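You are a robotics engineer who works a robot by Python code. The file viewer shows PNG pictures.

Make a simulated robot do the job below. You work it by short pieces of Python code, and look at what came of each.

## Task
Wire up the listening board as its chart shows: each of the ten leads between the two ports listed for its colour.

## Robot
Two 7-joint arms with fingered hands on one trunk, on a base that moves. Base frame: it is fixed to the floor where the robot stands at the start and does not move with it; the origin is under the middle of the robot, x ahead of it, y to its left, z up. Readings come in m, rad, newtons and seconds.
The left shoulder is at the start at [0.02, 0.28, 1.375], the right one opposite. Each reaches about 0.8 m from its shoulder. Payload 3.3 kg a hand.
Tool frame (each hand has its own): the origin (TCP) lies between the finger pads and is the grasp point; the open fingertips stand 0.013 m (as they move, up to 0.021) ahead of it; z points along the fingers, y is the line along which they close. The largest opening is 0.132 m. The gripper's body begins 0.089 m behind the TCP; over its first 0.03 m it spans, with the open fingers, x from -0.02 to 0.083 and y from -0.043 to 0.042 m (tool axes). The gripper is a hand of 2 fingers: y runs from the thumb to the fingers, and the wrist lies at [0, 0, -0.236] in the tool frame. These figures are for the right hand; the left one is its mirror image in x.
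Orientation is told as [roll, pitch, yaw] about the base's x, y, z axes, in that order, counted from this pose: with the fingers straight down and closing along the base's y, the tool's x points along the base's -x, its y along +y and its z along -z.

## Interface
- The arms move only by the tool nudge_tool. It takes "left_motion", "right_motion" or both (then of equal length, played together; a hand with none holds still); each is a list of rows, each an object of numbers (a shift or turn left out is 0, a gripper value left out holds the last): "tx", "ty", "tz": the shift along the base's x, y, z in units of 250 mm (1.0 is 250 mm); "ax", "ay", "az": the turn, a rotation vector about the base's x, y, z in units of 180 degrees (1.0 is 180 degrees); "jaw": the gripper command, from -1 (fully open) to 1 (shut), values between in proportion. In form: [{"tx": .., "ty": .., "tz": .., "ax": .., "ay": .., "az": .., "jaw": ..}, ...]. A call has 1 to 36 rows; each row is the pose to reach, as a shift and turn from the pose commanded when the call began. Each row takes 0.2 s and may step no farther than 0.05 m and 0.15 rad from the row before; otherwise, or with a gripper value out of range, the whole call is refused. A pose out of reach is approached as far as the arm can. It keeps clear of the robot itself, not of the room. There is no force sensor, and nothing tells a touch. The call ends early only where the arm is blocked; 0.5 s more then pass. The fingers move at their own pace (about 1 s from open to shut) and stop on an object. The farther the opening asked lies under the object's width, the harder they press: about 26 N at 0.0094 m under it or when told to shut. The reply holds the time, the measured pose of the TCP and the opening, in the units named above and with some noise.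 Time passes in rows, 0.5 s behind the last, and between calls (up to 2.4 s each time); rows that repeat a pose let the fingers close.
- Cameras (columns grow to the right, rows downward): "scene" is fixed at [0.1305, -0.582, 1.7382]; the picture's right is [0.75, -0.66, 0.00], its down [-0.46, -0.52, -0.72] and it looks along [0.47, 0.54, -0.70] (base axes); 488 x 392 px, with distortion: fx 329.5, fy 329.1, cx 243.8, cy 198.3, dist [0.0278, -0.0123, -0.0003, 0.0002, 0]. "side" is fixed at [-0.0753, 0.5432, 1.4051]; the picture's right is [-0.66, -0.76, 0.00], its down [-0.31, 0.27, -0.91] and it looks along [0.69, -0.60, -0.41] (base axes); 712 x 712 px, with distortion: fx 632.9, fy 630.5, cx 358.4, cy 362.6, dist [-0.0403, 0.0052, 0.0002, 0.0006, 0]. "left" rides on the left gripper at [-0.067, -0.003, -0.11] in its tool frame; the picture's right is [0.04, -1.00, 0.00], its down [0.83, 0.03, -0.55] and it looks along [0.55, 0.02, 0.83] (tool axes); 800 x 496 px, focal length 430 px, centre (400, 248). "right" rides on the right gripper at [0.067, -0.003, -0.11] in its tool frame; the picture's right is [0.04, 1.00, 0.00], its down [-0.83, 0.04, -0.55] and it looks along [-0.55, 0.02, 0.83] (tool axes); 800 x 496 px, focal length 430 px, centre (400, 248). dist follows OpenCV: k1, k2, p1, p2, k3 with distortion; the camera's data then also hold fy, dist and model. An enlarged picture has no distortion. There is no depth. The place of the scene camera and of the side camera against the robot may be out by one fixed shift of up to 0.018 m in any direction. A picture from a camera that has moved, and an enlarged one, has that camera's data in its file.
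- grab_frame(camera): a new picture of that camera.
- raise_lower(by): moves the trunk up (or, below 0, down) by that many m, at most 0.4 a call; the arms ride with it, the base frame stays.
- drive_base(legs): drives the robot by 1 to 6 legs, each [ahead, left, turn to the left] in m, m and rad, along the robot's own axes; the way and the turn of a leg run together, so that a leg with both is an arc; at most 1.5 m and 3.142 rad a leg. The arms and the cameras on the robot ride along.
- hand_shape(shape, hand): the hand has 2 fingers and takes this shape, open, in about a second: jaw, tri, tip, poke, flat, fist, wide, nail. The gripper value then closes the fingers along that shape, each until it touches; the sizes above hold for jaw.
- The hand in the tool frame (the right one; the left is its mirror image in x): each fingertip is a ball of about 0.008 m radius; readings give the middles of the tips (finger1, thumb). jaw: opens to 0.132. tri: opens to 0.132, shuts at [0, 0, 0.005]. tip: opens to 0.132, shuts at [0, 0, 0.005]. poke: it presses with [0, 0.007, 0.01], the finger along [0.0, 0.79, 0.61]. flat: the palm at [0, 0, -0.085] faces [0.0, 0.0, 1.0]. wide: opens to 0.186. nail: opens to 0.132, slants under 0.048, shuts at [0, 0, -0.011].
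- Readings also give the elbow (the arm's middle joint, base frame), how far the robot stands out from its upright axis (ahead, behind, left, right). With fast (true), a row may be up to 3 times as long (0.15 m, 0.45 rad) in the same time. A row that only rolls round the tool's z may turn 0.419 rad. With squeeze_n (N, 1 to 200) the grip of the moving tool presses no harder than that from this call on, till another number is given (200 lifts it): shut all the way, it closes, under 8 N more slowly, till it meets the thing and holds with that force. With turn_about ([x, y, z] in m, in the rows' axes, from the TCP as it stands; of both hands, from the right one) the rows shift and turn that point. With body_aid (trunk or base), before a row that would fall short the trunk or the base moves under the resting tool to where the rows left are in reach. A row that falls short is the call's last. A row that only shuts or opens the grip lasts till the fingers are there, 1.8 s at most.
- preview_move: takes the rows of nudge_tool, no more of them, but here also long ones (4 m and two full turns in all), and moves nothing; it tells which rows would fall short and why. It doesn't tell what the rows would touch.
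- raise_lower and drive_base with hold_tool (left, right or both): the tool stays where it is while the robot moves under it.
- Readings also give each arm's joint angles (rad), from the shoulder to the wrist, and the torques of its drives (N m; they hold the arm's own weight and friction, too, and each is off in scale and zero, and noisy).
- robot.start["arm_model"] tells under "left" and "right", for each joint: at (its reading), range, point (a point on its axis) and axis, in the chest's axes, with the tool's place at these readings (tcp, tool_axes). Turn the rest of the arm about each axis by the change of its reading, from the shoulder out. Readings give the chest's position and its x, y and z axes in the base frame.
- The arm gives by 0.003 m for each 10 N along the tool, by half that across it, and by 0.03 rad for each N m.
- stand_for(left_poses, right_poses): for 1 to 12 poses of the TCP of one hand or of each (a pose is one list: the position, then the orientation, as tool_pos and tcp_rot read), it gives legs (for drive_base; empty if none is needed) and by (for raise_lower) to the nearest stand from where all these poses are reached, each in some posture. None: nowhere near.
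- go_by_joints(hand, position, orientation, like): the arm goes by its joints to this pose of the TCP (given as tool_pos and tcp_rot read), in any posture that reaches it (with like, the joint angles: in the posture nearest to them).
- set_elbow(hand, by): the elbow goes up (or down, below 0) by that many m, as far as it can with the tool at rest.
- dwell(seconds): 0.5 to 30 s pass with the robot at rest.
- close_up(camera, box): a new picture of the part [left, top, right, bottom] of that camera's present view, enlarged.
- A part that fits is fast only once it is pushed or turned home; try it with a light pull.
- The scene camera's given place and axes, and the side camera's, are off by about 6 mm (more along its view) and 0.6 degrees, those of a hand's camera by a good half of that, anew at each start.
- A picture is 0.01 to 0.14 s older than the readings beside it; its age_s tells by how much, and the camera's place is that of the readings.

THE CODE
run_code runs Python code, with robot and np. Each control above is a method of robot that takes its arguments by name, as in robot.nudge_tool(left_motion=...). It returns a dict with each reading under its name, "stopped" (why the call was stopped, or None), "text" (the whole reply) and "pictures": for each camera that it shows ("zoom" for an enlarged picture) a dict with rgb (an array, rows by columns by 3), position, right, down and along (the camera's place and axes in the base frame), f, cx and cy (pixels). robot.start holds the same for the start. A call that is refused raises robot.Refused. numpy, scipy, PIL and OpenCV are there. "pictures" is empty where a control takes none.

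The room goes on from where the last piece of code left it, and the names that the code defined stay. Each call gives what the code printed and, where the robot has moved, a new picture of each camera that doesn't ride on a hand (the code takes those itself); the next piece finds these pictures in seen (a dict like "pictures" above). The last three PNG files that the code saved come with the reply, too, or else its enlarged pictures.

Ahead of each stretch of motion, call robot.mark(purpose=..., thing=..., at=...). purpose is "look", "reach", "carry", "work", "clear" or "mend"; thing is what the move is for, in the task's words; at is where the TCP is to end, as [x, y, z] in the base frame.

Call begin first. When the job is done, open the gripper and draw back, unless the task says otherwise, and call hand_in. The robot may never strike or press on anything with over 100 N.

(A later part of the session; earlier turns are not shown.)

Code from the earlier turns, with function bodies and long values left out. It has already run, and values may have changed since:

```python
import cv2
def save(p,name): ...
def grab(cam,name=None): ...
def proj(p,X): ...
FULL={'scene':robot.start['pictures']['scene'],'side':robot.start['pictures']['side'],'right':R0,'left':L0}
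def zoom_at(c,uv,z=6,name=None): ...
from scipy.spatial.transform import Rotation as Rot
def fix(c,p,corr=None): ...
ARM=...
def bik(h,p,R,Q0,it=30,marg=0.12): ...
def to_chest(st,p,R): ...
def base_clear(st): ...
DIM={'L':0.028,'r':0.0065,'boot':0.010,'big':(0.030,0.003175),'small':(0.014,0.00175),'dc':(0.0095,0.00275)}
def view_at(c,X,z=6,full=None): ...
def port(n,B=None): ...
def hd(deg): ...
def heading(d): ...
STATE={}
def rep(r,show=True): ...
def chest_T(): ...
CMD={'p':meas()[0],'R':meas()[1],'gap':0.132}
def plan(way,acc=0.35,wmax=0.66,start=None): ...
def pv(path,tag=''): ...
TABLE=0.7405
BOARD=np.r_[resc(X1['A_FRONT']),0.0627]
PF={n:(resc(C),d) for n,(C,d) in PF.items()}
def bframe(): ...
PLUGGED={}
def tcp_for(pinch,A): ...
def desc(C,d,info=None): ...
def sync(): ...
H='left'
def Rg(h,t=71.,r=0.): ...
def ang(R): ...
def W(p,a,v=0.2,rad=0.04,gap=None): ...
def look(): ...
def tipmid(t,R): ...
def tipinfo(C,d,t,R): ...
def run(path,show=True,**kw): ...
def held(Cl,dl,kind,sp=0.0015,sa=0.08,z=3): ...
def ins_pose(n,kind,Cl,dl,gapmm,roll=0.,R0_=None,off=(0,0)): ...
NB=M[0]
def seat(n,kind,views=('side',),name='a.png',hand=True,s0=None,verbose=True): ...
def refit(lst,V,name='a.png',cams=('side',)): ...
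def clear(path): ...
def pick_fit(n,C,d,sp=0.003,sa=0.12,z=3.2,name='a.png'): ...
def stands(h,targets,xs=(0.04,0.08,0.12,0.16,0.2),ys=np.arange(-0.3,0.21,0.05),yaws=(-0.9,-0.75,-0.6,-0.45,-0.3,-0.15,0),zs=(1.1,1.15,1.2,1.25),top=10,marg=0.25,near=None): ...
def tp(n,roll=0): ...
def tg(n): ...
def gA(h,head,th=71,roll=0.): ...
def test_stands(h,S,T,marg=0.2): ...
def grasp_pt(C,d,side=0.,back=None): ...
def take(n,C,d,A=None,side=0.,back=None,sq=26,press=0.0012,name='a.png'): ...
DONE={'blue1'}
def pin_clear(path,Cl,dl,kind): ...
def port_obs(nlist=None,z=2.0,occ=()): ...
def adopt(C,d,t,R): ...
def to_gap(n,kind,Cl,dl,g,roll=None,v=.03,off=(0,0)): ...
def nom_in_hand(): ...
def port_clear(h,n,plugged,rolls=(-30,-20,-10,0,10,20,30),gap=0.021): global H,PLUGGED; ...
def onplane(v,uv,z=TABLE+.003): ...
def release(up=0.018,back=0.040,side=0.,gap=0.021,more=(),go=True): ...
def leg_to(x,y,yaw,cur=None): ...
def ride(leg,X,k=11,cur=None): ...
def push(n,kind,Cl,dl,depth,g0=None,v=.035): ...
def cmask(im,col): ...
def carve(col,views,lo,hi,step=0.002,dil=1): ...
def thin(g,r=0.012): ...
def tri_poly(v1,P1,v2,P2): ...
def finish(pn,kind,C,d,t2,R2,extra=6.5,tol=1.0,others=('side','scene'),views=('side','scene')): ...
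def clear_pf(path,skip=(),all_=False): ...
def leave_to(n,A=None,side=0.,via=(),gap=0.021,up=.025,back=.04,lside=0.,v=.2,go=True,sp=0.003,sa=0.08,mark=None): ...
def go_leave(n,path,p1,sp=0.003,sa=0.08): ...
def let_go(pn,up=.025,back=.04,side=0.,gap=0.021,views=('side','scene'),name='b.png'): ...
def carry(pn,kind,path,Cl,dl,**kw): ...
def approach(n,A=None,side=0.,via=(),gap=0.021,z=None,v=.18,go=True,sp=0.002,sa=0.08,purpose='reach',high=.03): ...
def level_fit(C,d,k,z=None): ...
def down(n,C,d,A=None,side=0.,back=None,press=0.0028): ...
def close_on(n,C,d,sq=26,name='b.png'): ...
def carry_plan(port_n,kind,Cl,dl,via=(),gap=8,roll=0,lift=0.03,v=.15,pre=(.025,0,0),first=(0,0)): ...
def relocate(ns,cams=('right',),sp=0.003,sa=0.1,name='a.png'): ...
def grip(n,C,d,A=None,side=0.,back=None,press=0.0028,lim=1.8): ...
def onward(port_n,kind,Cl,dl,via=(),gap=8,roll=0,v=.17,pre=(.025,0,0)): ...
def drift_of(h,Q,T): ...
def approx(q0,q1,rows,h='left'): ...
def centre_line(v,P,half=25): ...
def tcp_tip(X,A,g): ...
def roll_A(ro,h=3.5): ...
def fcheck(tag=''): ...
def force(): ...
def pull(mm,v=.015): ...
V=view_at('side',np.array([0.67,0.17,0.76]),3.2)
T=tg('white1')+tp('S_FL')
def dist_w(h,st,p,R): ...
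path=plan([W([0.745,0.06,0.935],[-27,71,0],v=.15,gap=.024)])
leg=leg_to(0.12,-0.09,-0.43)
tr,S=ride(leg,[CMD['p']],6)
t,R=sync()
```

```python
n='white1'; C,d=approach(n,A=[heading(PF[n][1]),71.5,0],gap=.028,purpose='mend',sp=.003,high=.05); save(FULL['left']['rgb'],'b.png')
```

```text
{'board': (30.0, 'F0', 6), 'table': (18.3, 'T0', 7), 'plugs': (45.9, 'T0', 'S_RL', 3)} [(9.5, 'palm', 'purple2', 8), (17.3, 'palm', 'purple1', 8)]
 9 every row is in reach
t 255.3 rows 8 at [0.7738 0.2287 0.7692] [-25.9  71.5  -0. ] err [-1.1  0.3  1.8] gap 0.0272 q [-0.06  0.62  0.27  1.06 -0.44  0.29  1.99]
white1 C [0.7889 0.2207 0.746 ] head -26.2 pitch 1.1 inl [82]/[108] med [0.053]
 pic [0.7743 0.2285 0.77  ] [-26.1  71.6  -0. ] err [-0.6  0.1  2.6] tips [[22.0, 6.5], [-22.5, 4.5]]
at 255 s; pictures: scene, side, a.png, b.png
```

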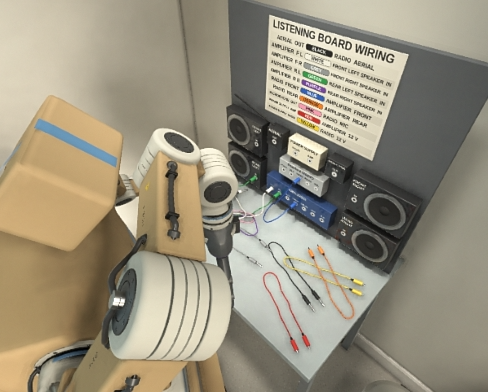

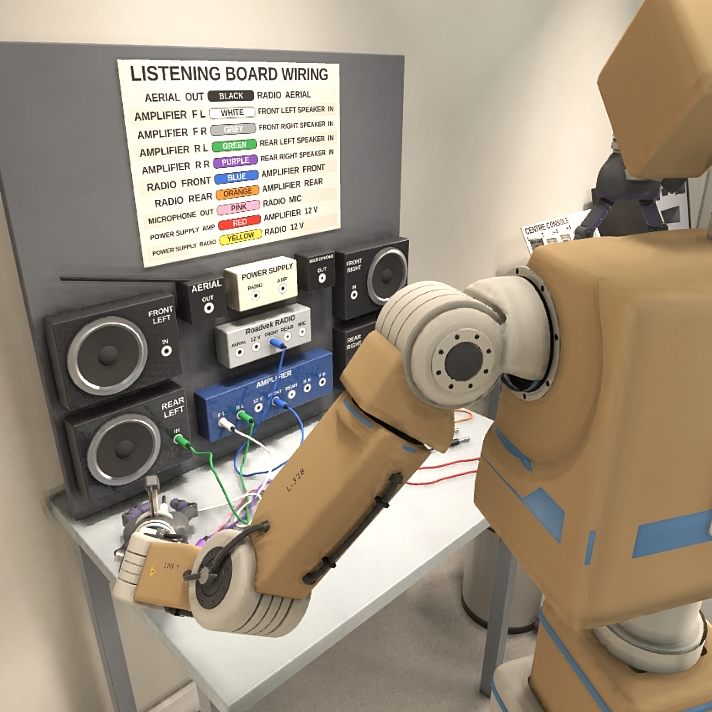

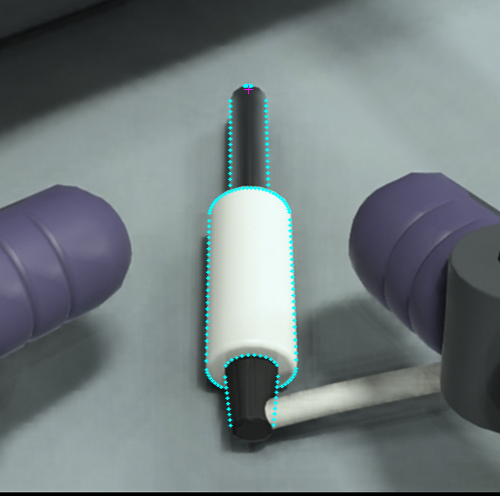

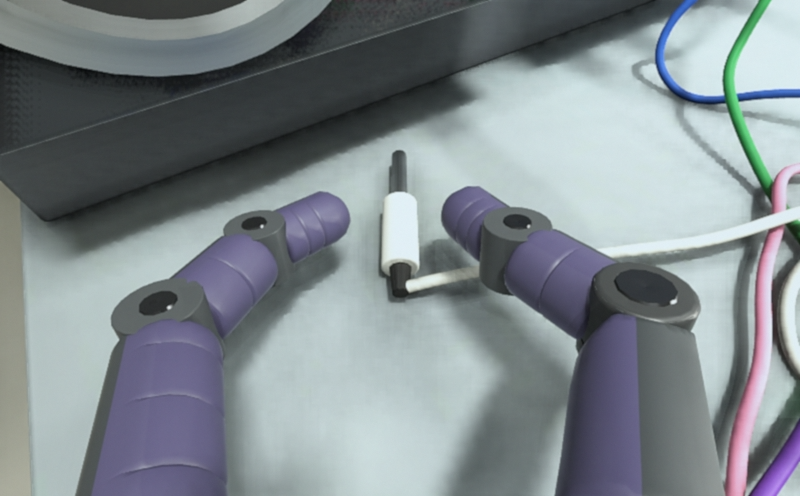

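```python
Cl,dl=grip(n,C,d,A=[heading(d),71.5,0],back=.005); print(Cl,dl); save(FULL['left']['rgb'],'a.png')
```

```text
t 256.6 rows 4 at [0.7804 0.2275 0.7496] [-26.   71.8  -0. ] err [0.  1.9 3. ] gap 0.0282 q [ 0.04  0.62  0.2   0.87 -0.43  0.38  1.94]
down C [0.7879 0.2213 0.7474] head -26.3 pitch 0.5 inl [108]/[111] med [0.035]
tip along -3.7 radial 24.8 up 0.7; tip along -5.0 radial 20.1 up 0.5; 
pad above axis 0.6 pad above table by pose 8.6 8.4
t 257.5 rows 2 at [0.7802 0.2266 0.7484] [-26.3  72.1  -0.4] err [-0.2  1.   1.8] gap 0.0068 q [ 0.05  0.62  0.19  0.86 -0.44  0.39  1.94]
held C [0.7858 0.2198 0.7494] head -35.3 pitch -1.6 inl [18]/[19] med [0.02]
tip along -3.7 radial 12.8 up -2.2; tip along 0.9 radial 15.3 up -2.2; 
[-0.00245288 -0.00212112  0.00674849] [-0.27811378 -0.15446557  0.948047  ]
at 258 s; pictures: scene, side, b.png, a.png
```

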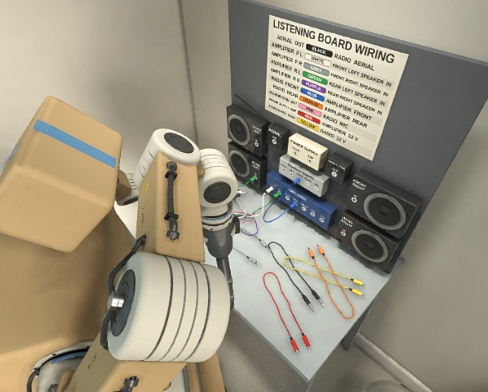

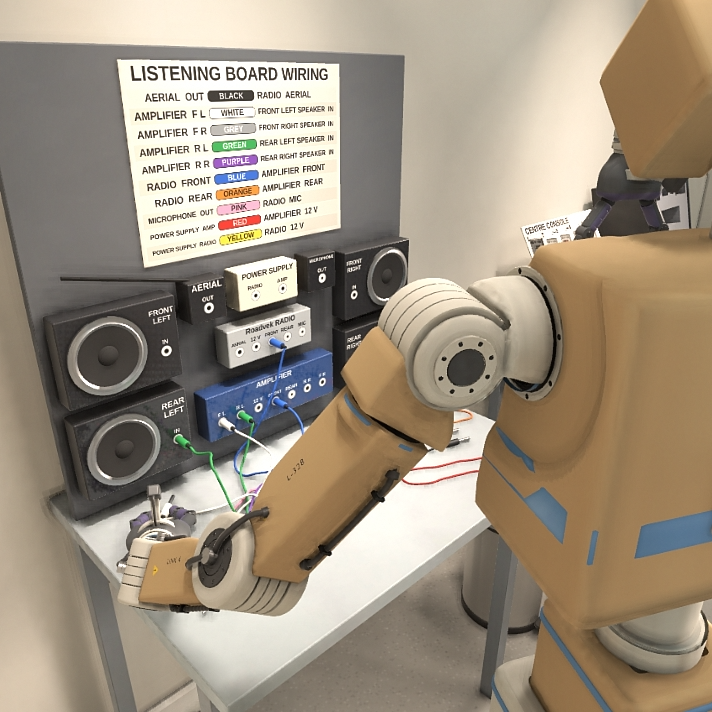

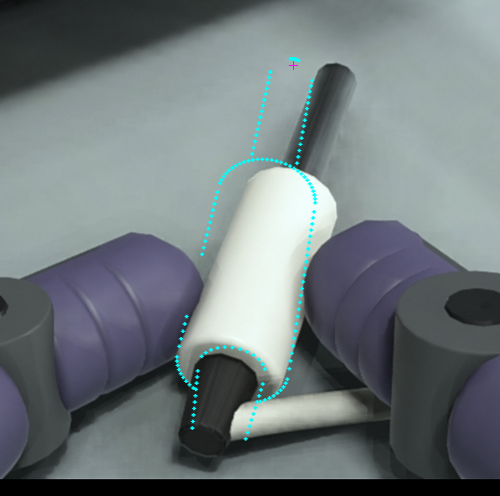

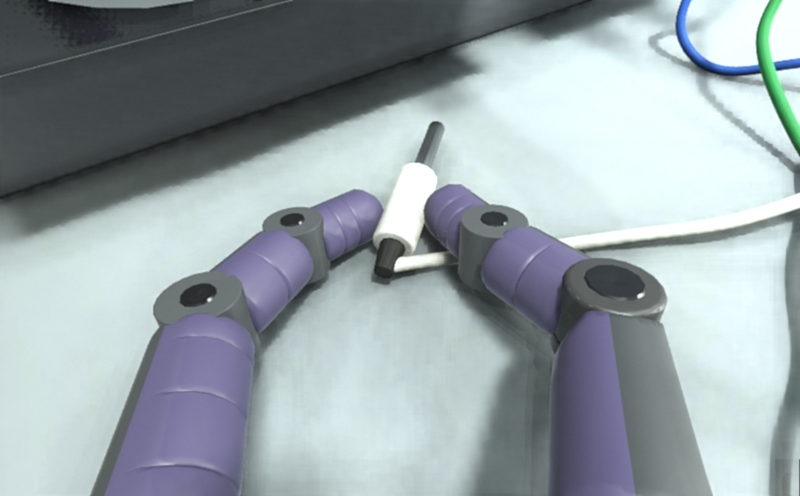

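```python
p1=CMD['p']+[0,0,.0075]; R1=CMD['R']
run([(CMD['p']+[0,0,.002],R1,0.0),(CMD['p']+[0,0,.002],R1,0.021),(p1,R1,0.021),(p1,R1,0.021)])
p,t,R=look(); C0=tipmid(t,R)+.005*hd(-35); C0[2]=TABLE+.0065
C,d,info=pick_fit(n,C0,hd(-36),sp=.003,sa=.2,z=2.4); tipinfo(C,d,t,R); save(FULL['left']['rgb'],'b.png')
```

```text
t 259.4 rows 4 at [0.7797 0.2271 0.753 ] [-26.   71.4  -0. ] err [-0.7  1.5 -1.1] gap 0.0193 q [ 0.02  0.62  0.22  0.92 -0.44  0.35  1.95]
white1 C [0.7893 0.2213 0.746 ] head -28.9 pitch 0.5 inl [92]/[106] med [0.039]
tip along -5.4 radial 17.8 up 4.1; tip along -3.6 radial 16.6 up 3.9;
at 259 s; pictures: scene, side, a.png, b.png
```

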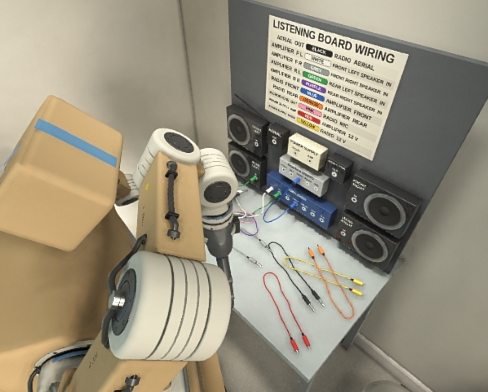

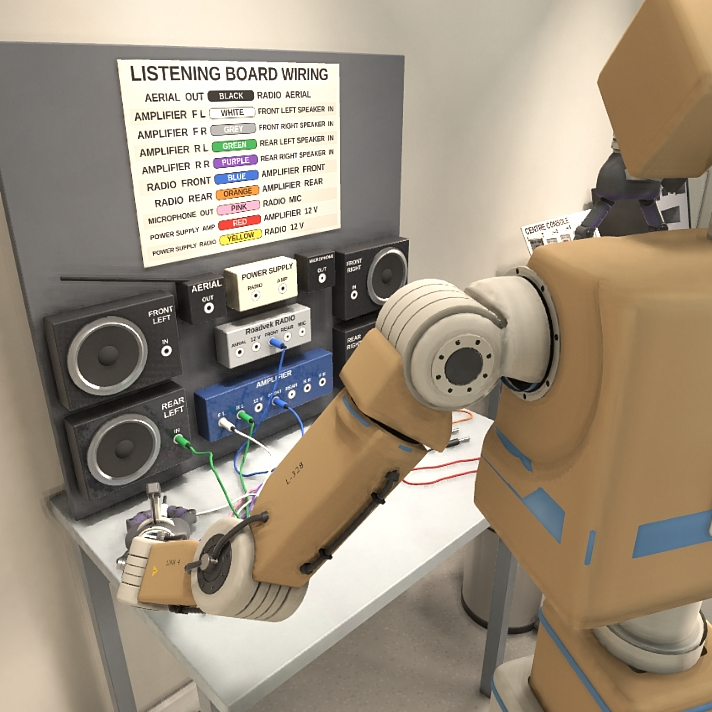

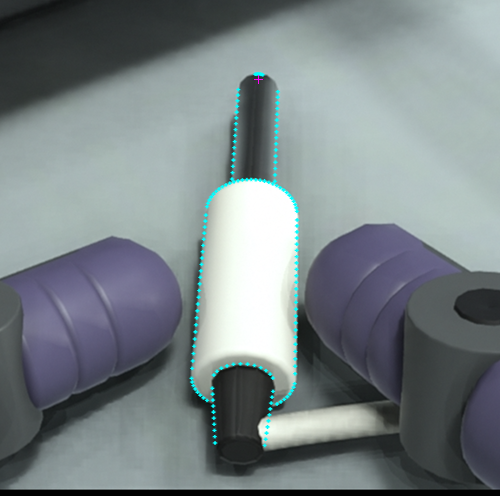

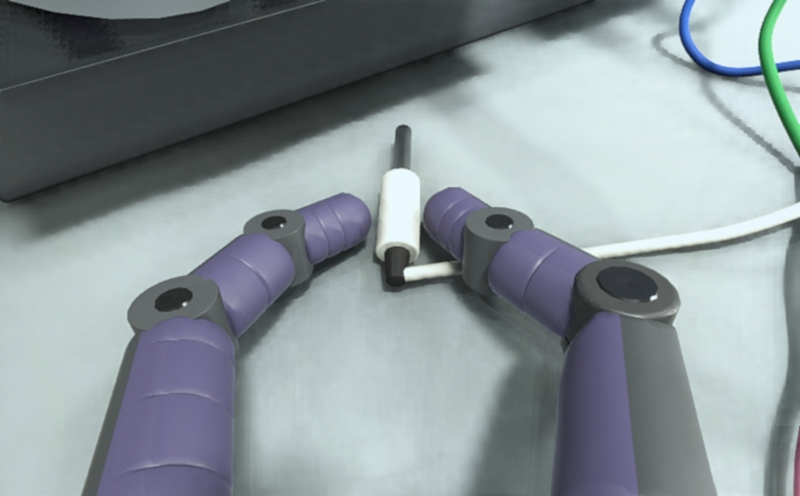

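```python
t,R=sync(); A=[-31.5,71.5,0]; p1=tcp_for(grasp_pt(C,d,.001,.0055)-[0,0,.002],A)
path=plan([W(p1,A,v=.02)]); assert pv(path); run(path); C1,d1,info,t,R,v,occ=level_fit(C,d,'big'); tipinfo(C1,d1,t,R); print(desc(C1,d1,info))
Cl,dl=close_on(n,C1,d1); print(Cl,dl); save(FULL['left']['rgb'],'a.png')
```

```text
8 every row is in reach
t 261.4 rows 8 at [0.7816 0.2286 0.7493] [-31.5  71.8  -0.1] err [0.4 0.8 1.9] gap 0.0209 q [ 0.15  0.7   0.06  0.67 -0.51  0.55  1.91]
tip along -2.0 radial 16.9 up 0.1; tip along -3.7 radial 20.9 up 0.3; 
C [0.7877 0.2239 0.7477] head -28.8 pitch -1.0 inl [113]/[114] med [0.018]
t 262.3 rows 2 at [0.7797 0.2282 0.7492] [-31.7  71.9  -0.3] err [-1.5  0.4  1.8] gap 0.0056 q [ 0.15  0.7   0.06  0.67 -0.52  0.55  1.91]
held C [0.7873 0.2234 0.748 ] head -37.7 pitch 0.3 inl [20]/[26] med [0.037]
tip along -2.9 radial 12.8 up 0.2; tip along 0.6 radial 14.1 up -0.6; 
[-0.00105289  0.00002673  0.00702725] [-0.31229285 -0.10318567  0.94436534]
at 262 s; pictures: scene, side, b.png, a.png
```

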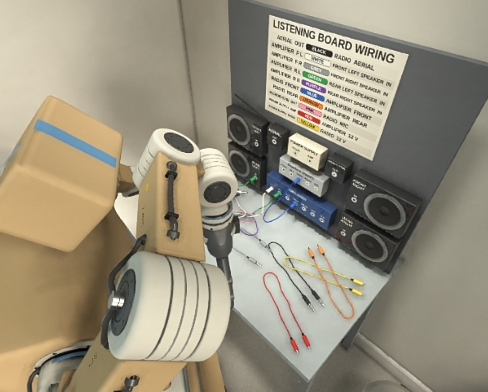

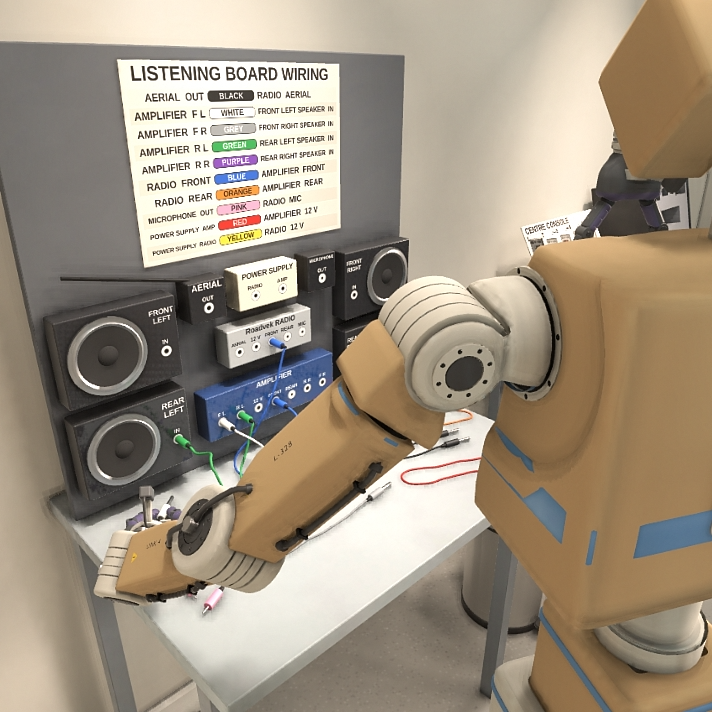

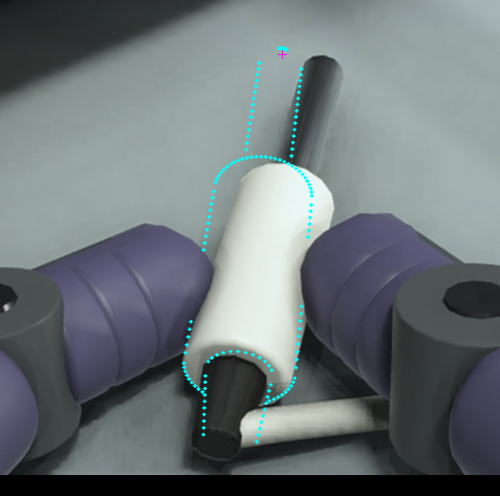

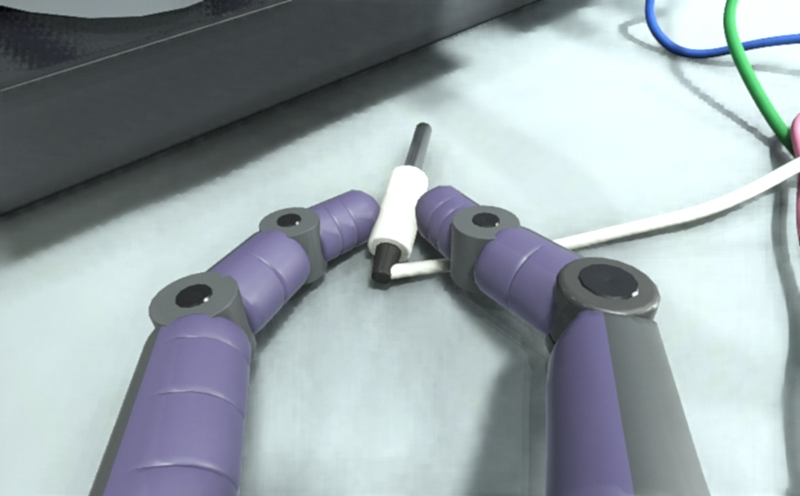

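```python
pn='S_FL'; kind='big'
robot.mark(purpose='carry',thing='white lead to port FRONT LEFT SPEAKER IN',at=[0.81,0.157,1.013])
run(plan([W(CMD['p']+[0,0,.006],ang(CMD['R']),v=.02,rad=.002),W(CMD['p']+[-.004,0,.013],ang(CMD['R']),v=.02)]))
R=CMD['R']; dl=Rot.from_euler('z',-12,degrees=True).apply(hd(ang(R)[0]))@R; Cl=np.array([0,0,.008])
Cl,dl,t,R,im=held(Cl,dl,kind,sp=.002,sa=.1); print(Cl,dl,heading(R@dl)-ang(R)[0]); save(im[:,150:650],'a.png'); save(FULL['left']['rgb'],'b.png')
```

```text
t 263.8 rows 4 at [0.7783 0.2263 0.762 ] [-31.5  71.6  -0.1] err [ 1.1 -1.5  1.6] gap 0.0069 q [ 0.06  0.7   0.16  0.83 -0.52  0.46  1.93]
C [0.7831 0.2232 0.758 ] head -41.5 pitch 0.6 inl [81]/[82] med [0.017] {0: 0.02, 1: -0.01, 2: -0.0, 3: -0.01, 4: 0.01, 5: 0.0, 6: -0.14}
tip along -4.2 radial 11.6 up 1.4; tip along -0.4 radial 12.6 up 1.5; 
[ 0.00058029 -0.00098673  0.00734384] [-0.32134181 -0.17087203  0.93141945] -9.838321078500108
at 264 s; pictures: scene, side, a.png, b.png
```

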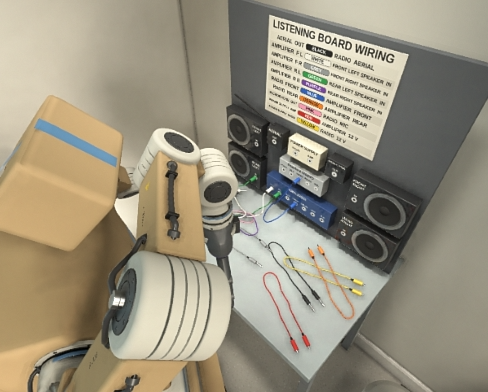

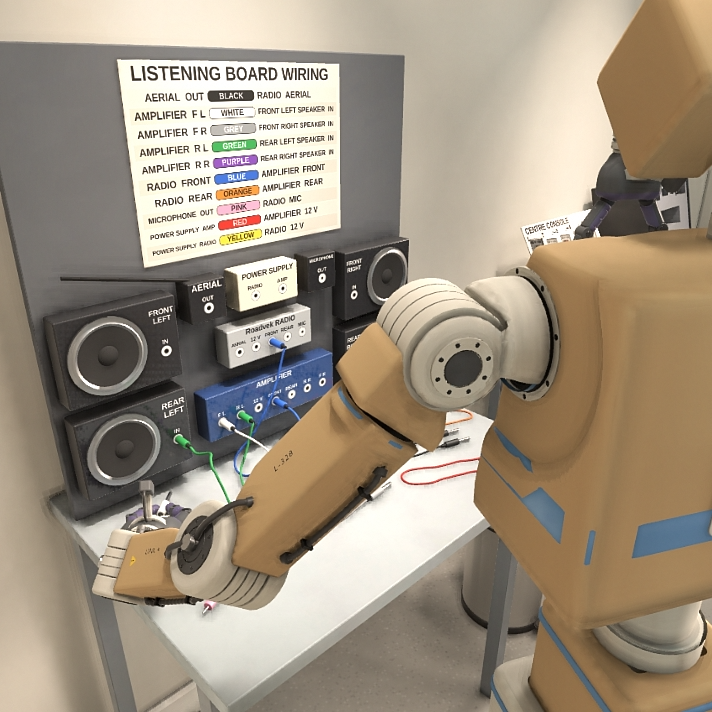

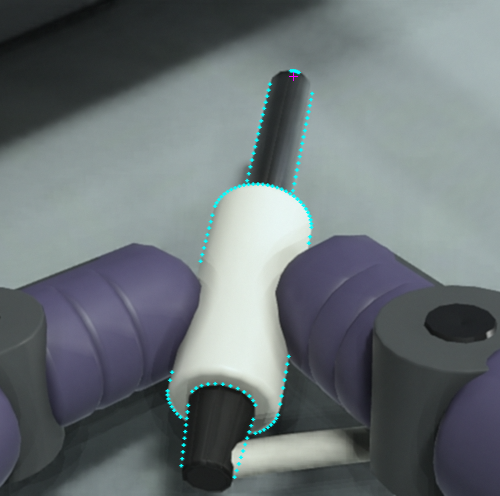

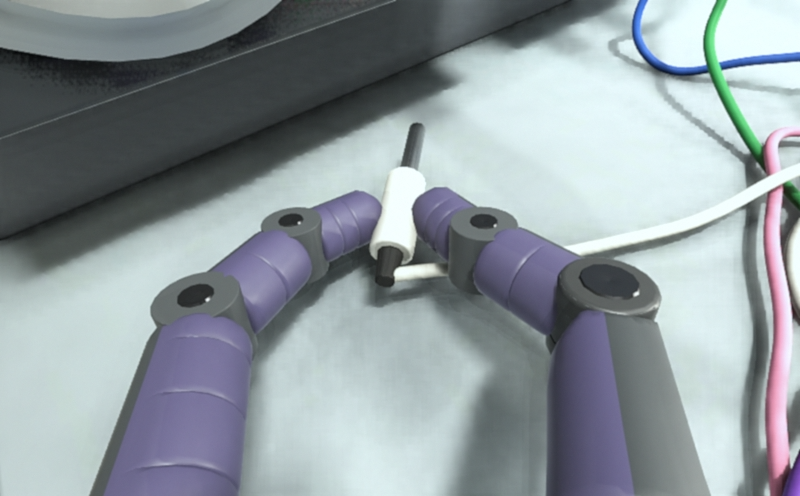

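```python
def q_along(path,h=None):
    h=h or H; c,Rc=chest_T(); q=np.array(STATE[h+'_joint angles']); Q=[q]
    for p,R,g in path:
        q,e=bik(h,((p-c)@Rc)[None],(Rc.T@R)[None],q[None],marg=0.03); q=q[0]; Q.append(q)
    return np.array(Q)
def drift(path):
    Q=q_along(path); D=drift_of(H,Q,len(path)*.2); sx=1 if H=='left' else -1; return round(float(D@[sx*.945,0,.326]),3),round(float(D@[-sx*.326,0,.945]),3),Q[-1].round(2)
def onward(port_n,kind,Cl,dl,via=(),gap=8,roll=0,v=.08,wmax=.2,pre=(.025,0,0),lift=None,first=(0,0)):
    b,M=bframe(); t,R=CMD['p'],CMD['R']; R0=Rot.from_rotvec(np.radians(roll)*M[0]).as_matrix()@Rg(np.degrees(BOARD[3]),71,0)
    pi,Ri=ins_pose(port_n,kind,Cl,dl,gap,R0_=R0); Ai=ang(Ri); A0=ang(R); Ai[0]=A0[0]+(Ai[0]-A0[0]+180)%360-180
    way=[] if lift is None else [W(t+[0,0,.007],A0,v=.035,rad=.003),W(t+[first[0],first[1],lift],A0,v=.06,rad=.02)]
    way+=[W(p_,A0+(Ai-A0)*f,v=v,rad=.05) for p_,f in via]+[W(pi-pre[0]*M[0]+pre[1]*M[1]+pre[2]*M[2],Ai,v=v,rad=.02),W(pi,Ai,v=.05)]
    path=plan(way,wmax=wmax*0.2/v); pe,Re=ins_pose(port_n,kind,Cl,dl,-DIM[kind][0]*1000,R0_=Ri)
    print(len(path),clear(path[2:]),'pin',pin_clear(path,Cl,dl,kind),'seated',clear([(pe,Re,.013),(pe,Re,.021)]).get('plugs'),'drift',drift(path))
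    k=int(np.ceil(len(path)/36)); ok=pv(path[::-1][::k][::-1]); return path,ok
path,ok=onward(pn,kind,Cl,dl,via=[([0.742,0.228,0.785],.15),([0.725,0.20,0.92],.75)],v=.08,wmax=.22)
```

```text
23 {'board': (41.3, 'T0', 20), 'table': (35.4, 'T0', 0), 'plugs': (60.0, 'T0', 'S_RL', 5)} pin (4.8, 22) seated (152.3, 'T0', 'S_RL', 0) drift (-0.025, 0.262, array([ 0.38, -0.1 ,  0.17,  2.08,  0.99, -0.88,  0.73]))
 23 every row is in reach
at 264 s; pictures: scene, side
```

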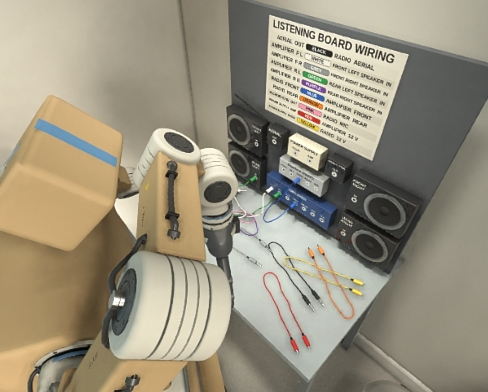

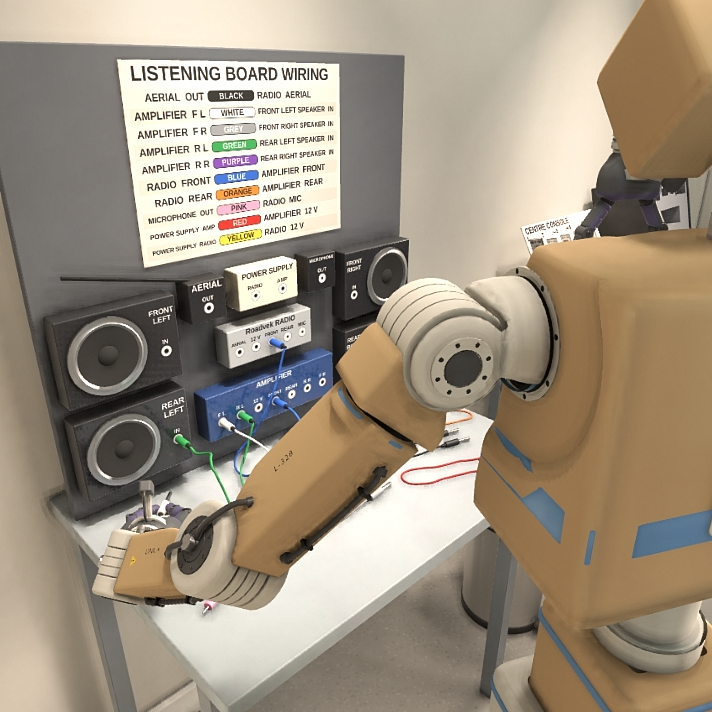

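```python
path,ok=onward(pn,kind,Cl,dl,via=[([0.742,0.228,0.785],.15),([0.725,0.20,0.92],.75)],v=.06,wmax=.16); assert ok
C,d,t2,R2,e1=carry(pn,kind,path,Cl,dl)
```

```text
30 {'board': (41.3, 'T0', 27), 'table': (29.3, 'T0', 0), 'plugs': (59.8, 'T0', 'S_RL', 8)} pin (4.8, 29) seated (152.3, 'T0', 'S_RL', 0) drift (-0.018, 0.197, array([ 0.38, -0.1 ,  0.17,  2.08,  0.99, -0.88,  0.73]))
 30 every row is in reach
t 270.2 rows 30 at [0.774  0.156  1.0145] [13.3 70.7  0.2] err [0.2 0.2 2.2] gap 0.0068 q [ 0.38 -0.09  0.16  2.09  1.01 -0.9   0.71]
ports ['R_AER', 'S_FL'] cam shift [ 0.5 -0.4 -1.4  1.4  0.4 -0.8] rms 0.2
hand only: gap 6.7 left 2.49 up 1.45 yaw 3.1 pitch 2.2 [87] [91]
joint:     gap 6.9 left 2.56 up 0.67 yaw 3.3 pitch 0.6 [72, 47, 75] [76, 58, 107] [0.046, 0.044, 0.067]
tip along -4.0 radial 11.6 up 2.2; tip along -2.3 radial 11.3 up 1.8;
at 270 s; pictures: scene, side, a.png
```

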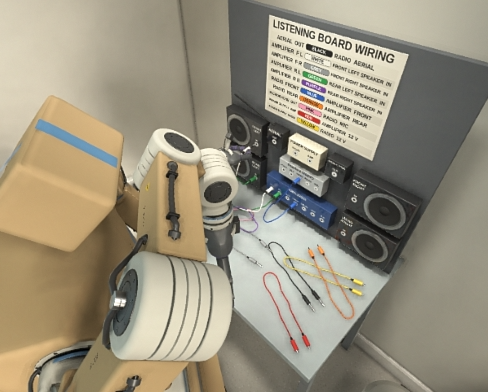

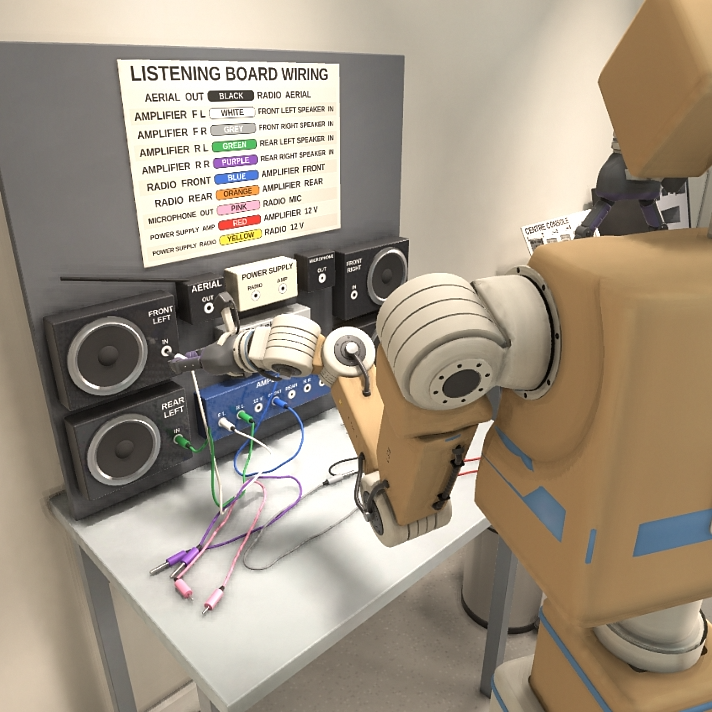

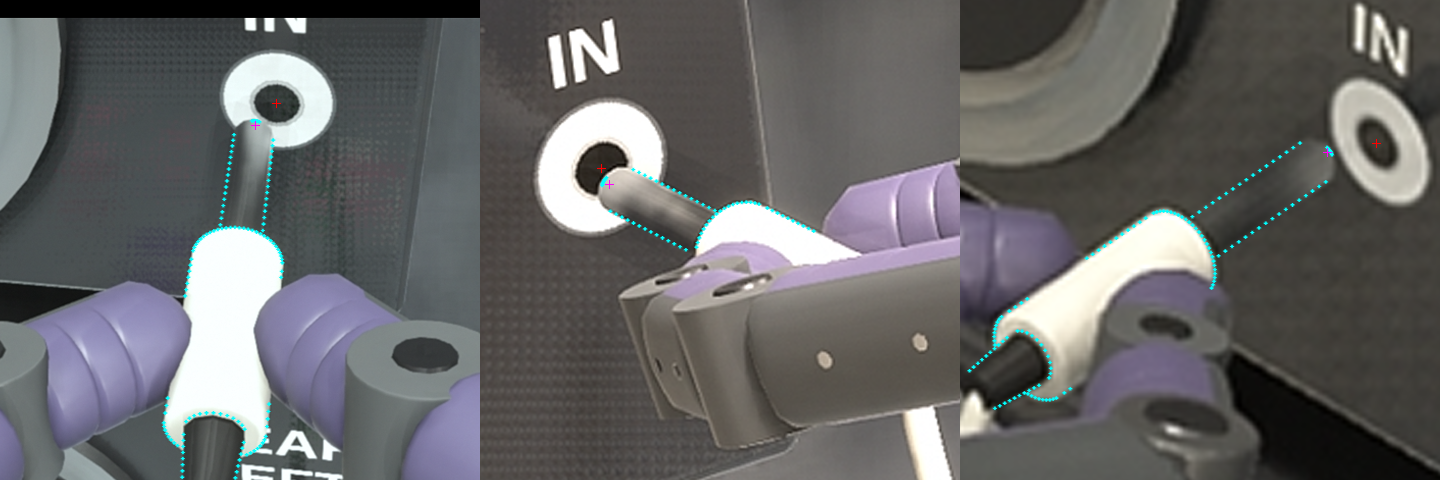

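```python
Cl,dl,ok=finish(pn,kind,C,d,t2,R2,extra=7.5)
```

```text
{'board': (37.3, 'T0', 3), 'table': (263.9, 'T0', 2), 'plugs': (154.1, 'T0', 'S_RL', 3)}
t 271.3 rows 4 at [0.7775 0.1558 1.0118] [ 9.7 70.4  0. ] err [-1.2 -0.3 -1.4] gap 0.0068 q [ 0.35 -0.05  0.2   2.1   0.88 -0.98  0.82]
ports ['R_AER', 'S_FL'] cam shift [ 0.5 -0.6 -1.7  0.3  0.1 -0.2] rms 0.1
hand only: gap 4.1 left -0.88 up 0.31 yaw 0.2 pitch 1.0 [83] [93]
joint:     gap 3.6 left -0.74 up -0.48 yaw 0.4 pitch 0.4 [82, 31, 55] [88, 47, 102] [0.038, 0.038, 0.11]
tip along -3.6 radial 11.6 up 1.8; tip along -2.0 radial 11.2 up 1.5; 
tip changed in hand by 0.56
{'board': (-2.9, 'T0', 7), 'table': (263.6, 'T0', 0), 'plugs': (152.8, 'T0', 'S_RL', 3)}
t 273.3 rows 8 at [0.8137 0.1584 1.0139] [ 9.3 70.   0.3] err [-5.3 -0.3  1.1] gap 0.008 q [ 0.42  0.    0.25  1.94  0.72 -0.98  0.98]
S_FL stands out by mm [-0.6, -0.6, -0.3]
 pic [0.8131 0.1584 1.0141] [ 9.3 70.   0.3] err [-5.9 -0.2  1.3] tips [[11.1, 4.9], [-10.5, 3.8]]
at 273 s; pictures: scene, side, b.png, a.png
```

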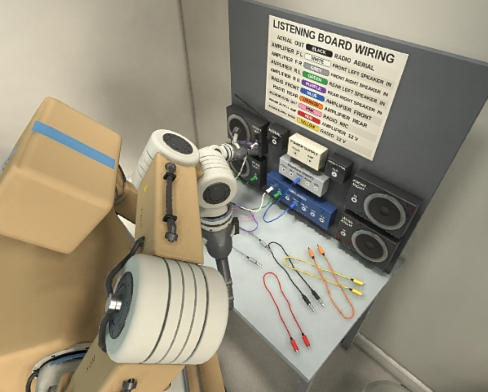

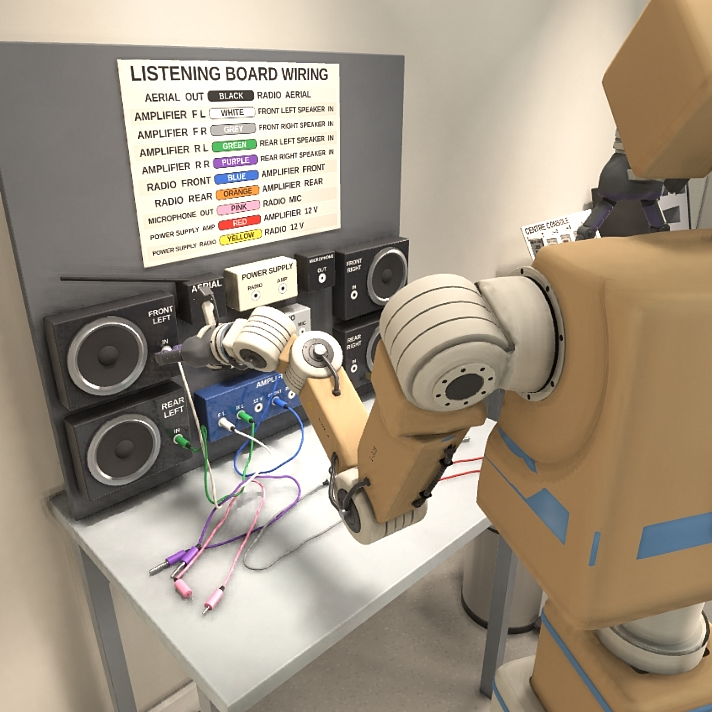

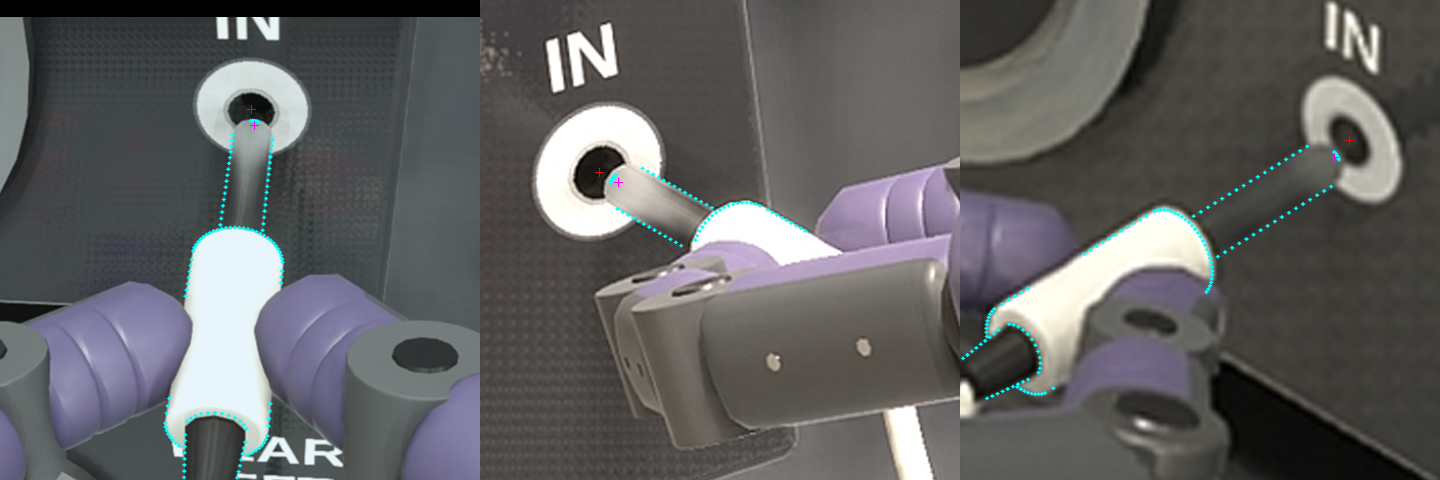

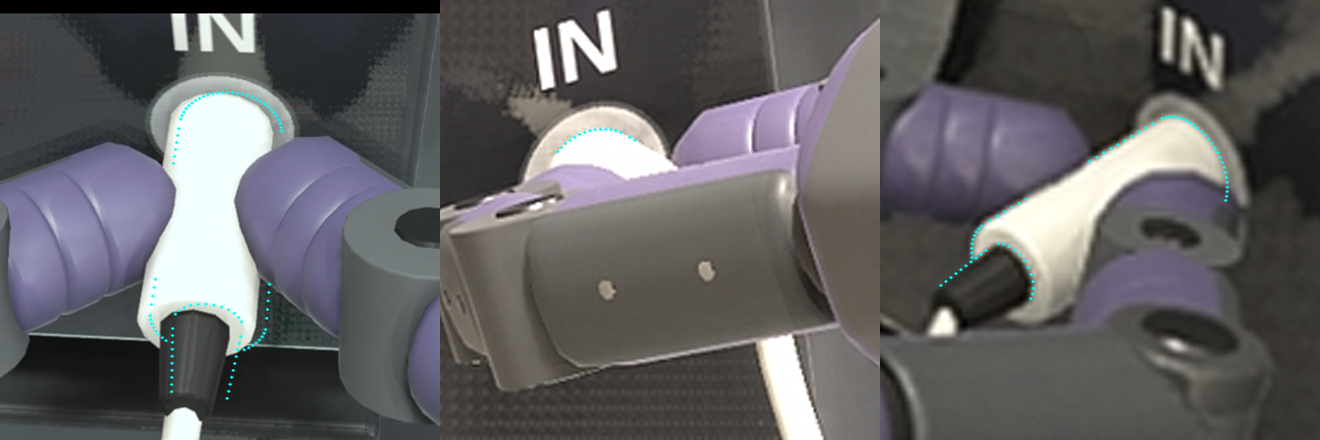

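```python
DONE.add('white1'); PLUGGED['S_FL']='white'; path=release(go=False); assert pv(path); let_go('S_FL')
FULL['right']=grab('right'); save(FULL['right']['rgb'],'c.png'); V=view_at('side',np.array([0.67,0.15,0.78]),3.2); save(V['rgb'],'a.png')
```

```text
lag 5.6 {'board': (1.5, 'T0', 0), 'table': (263.6, 'T0', 0), 'plugs': (3.6, 'F0', 'S_FL', 0)}
 7 every row is in reach
lag 5.6 {'board': (1.5, 'T0', 0), 'table': (263.6, 'T0', 0), 'plugs': (3.6, 'F0', 'S_FL', 0)}
t 275.8 rows 7 at [0.7751 0.1562 1.0382] [ 9.2 70.2  0.4] err [0.9 0.3 0.4] gap 0.0205 q [ 0.45 -0.    0.13  2.14  1.17 -1.05  0.56]
S_FL stands out by mm [0.0, -0.1, 0.1]
at 276 s; pictures: scene, side, b.png, c.png, a.png
```

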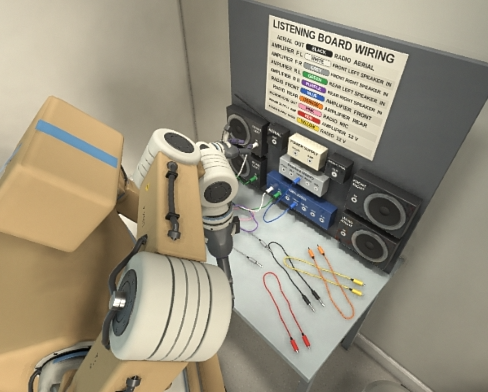

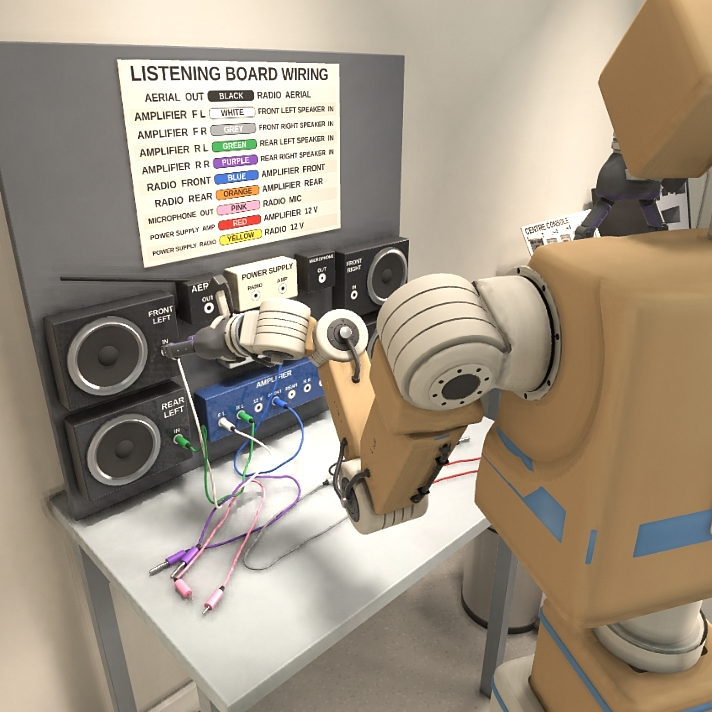

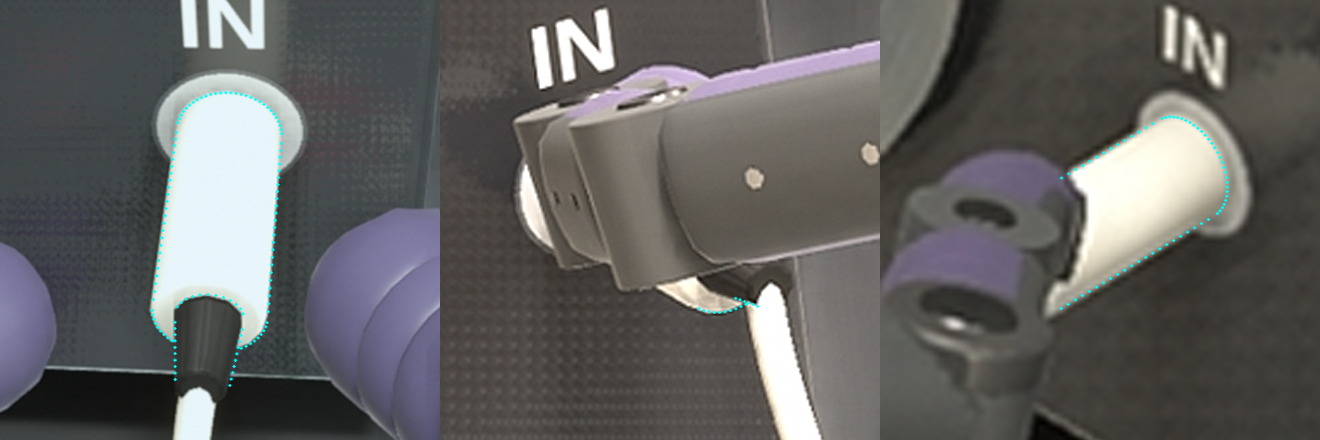

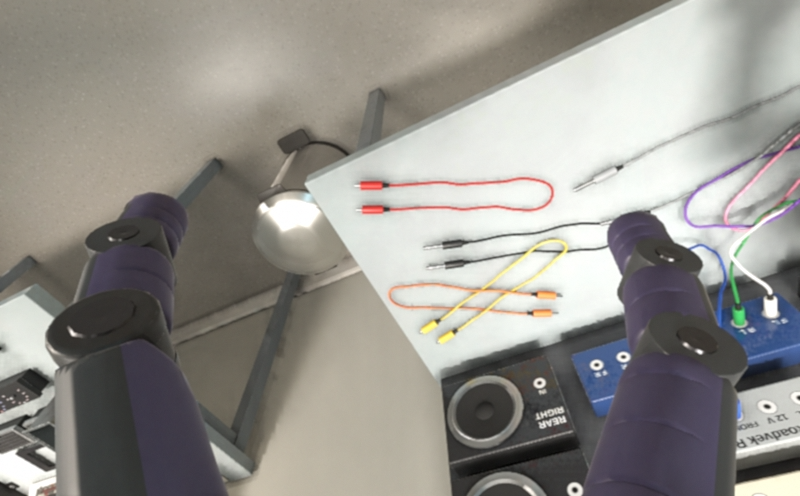

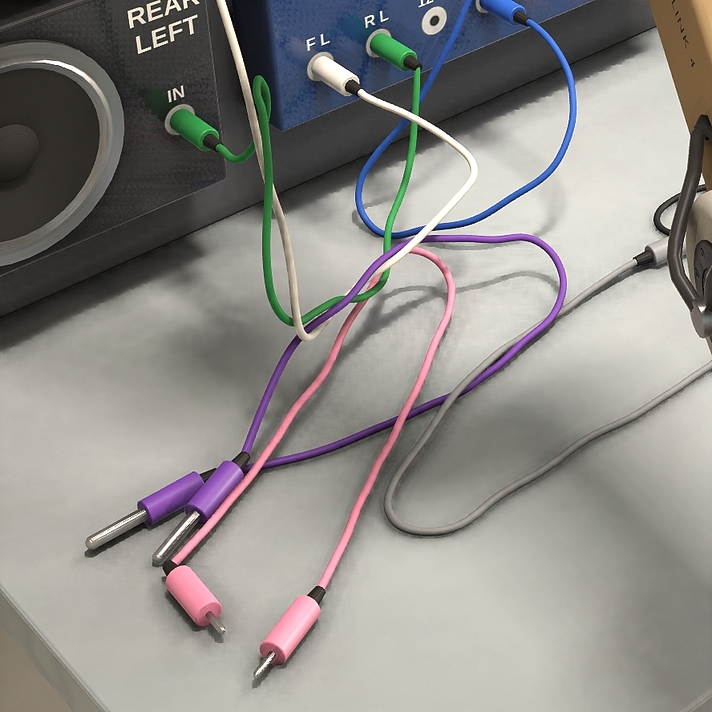

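```python
w=fix('side',zoom_at('side',proj(fix('side',FULL['side']),onplane(V,(350,295),.78)),11)); save(w['rgb'],'a.png')
s=view_at('scene',np.array([0.69,0.1,0.77]),6); save(s['rgb'],'b.png'); save(FULL['left']['rgb'],'c.png')
```

```text
at 276 s; pictures: a.png, b.png, c.png
```

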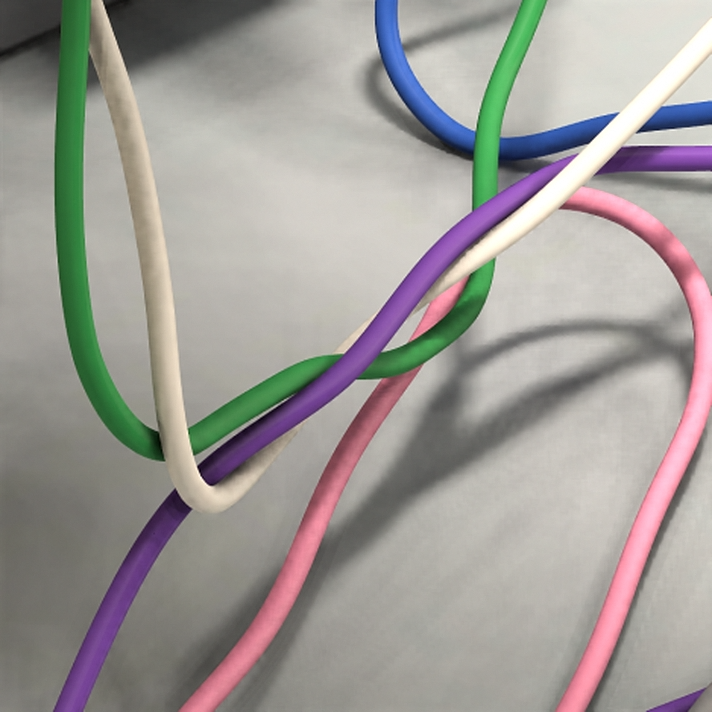

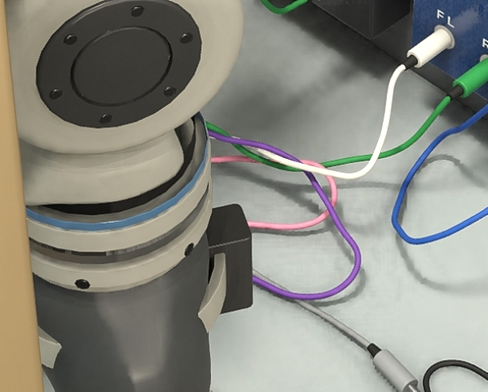

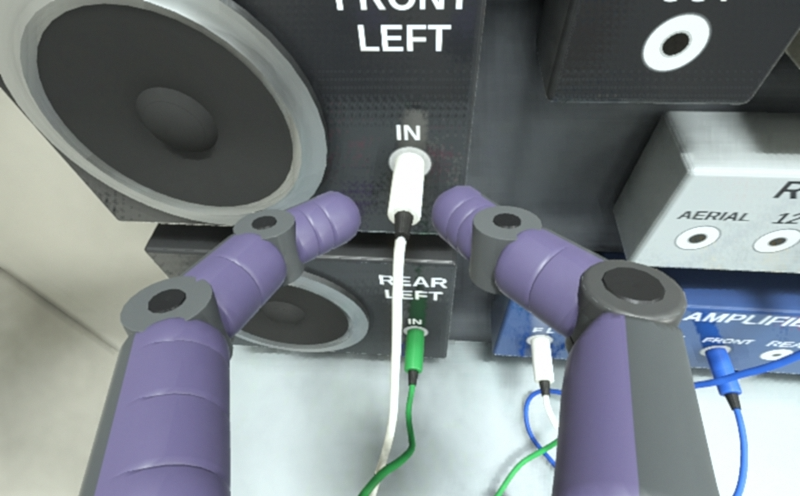

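```python
Vr=fix('right',FULL['right']); v=fix('right',zoom_at('right',(490,280),3.6)); save(v['rgb'],'a.png')
s=view_at('scene',np.array([0.73,-0.29,0.745]),4.5); save(cv2.resize(s['rgb'],None,fx=1.7,fy=1.7,interpolation=cv2.INTER_CUBIC),'b.png')
s=view_at('scene',np.array([0.76,-0.31,0.745]),9); save(cv2.resize(s['rgb'],None,fx=1.7,fy=1.7,interpolation=cv2.INTER_CUBIC),'c.png')
```

```text
at 276 s; pictures: a.png, b.png, c.png
```

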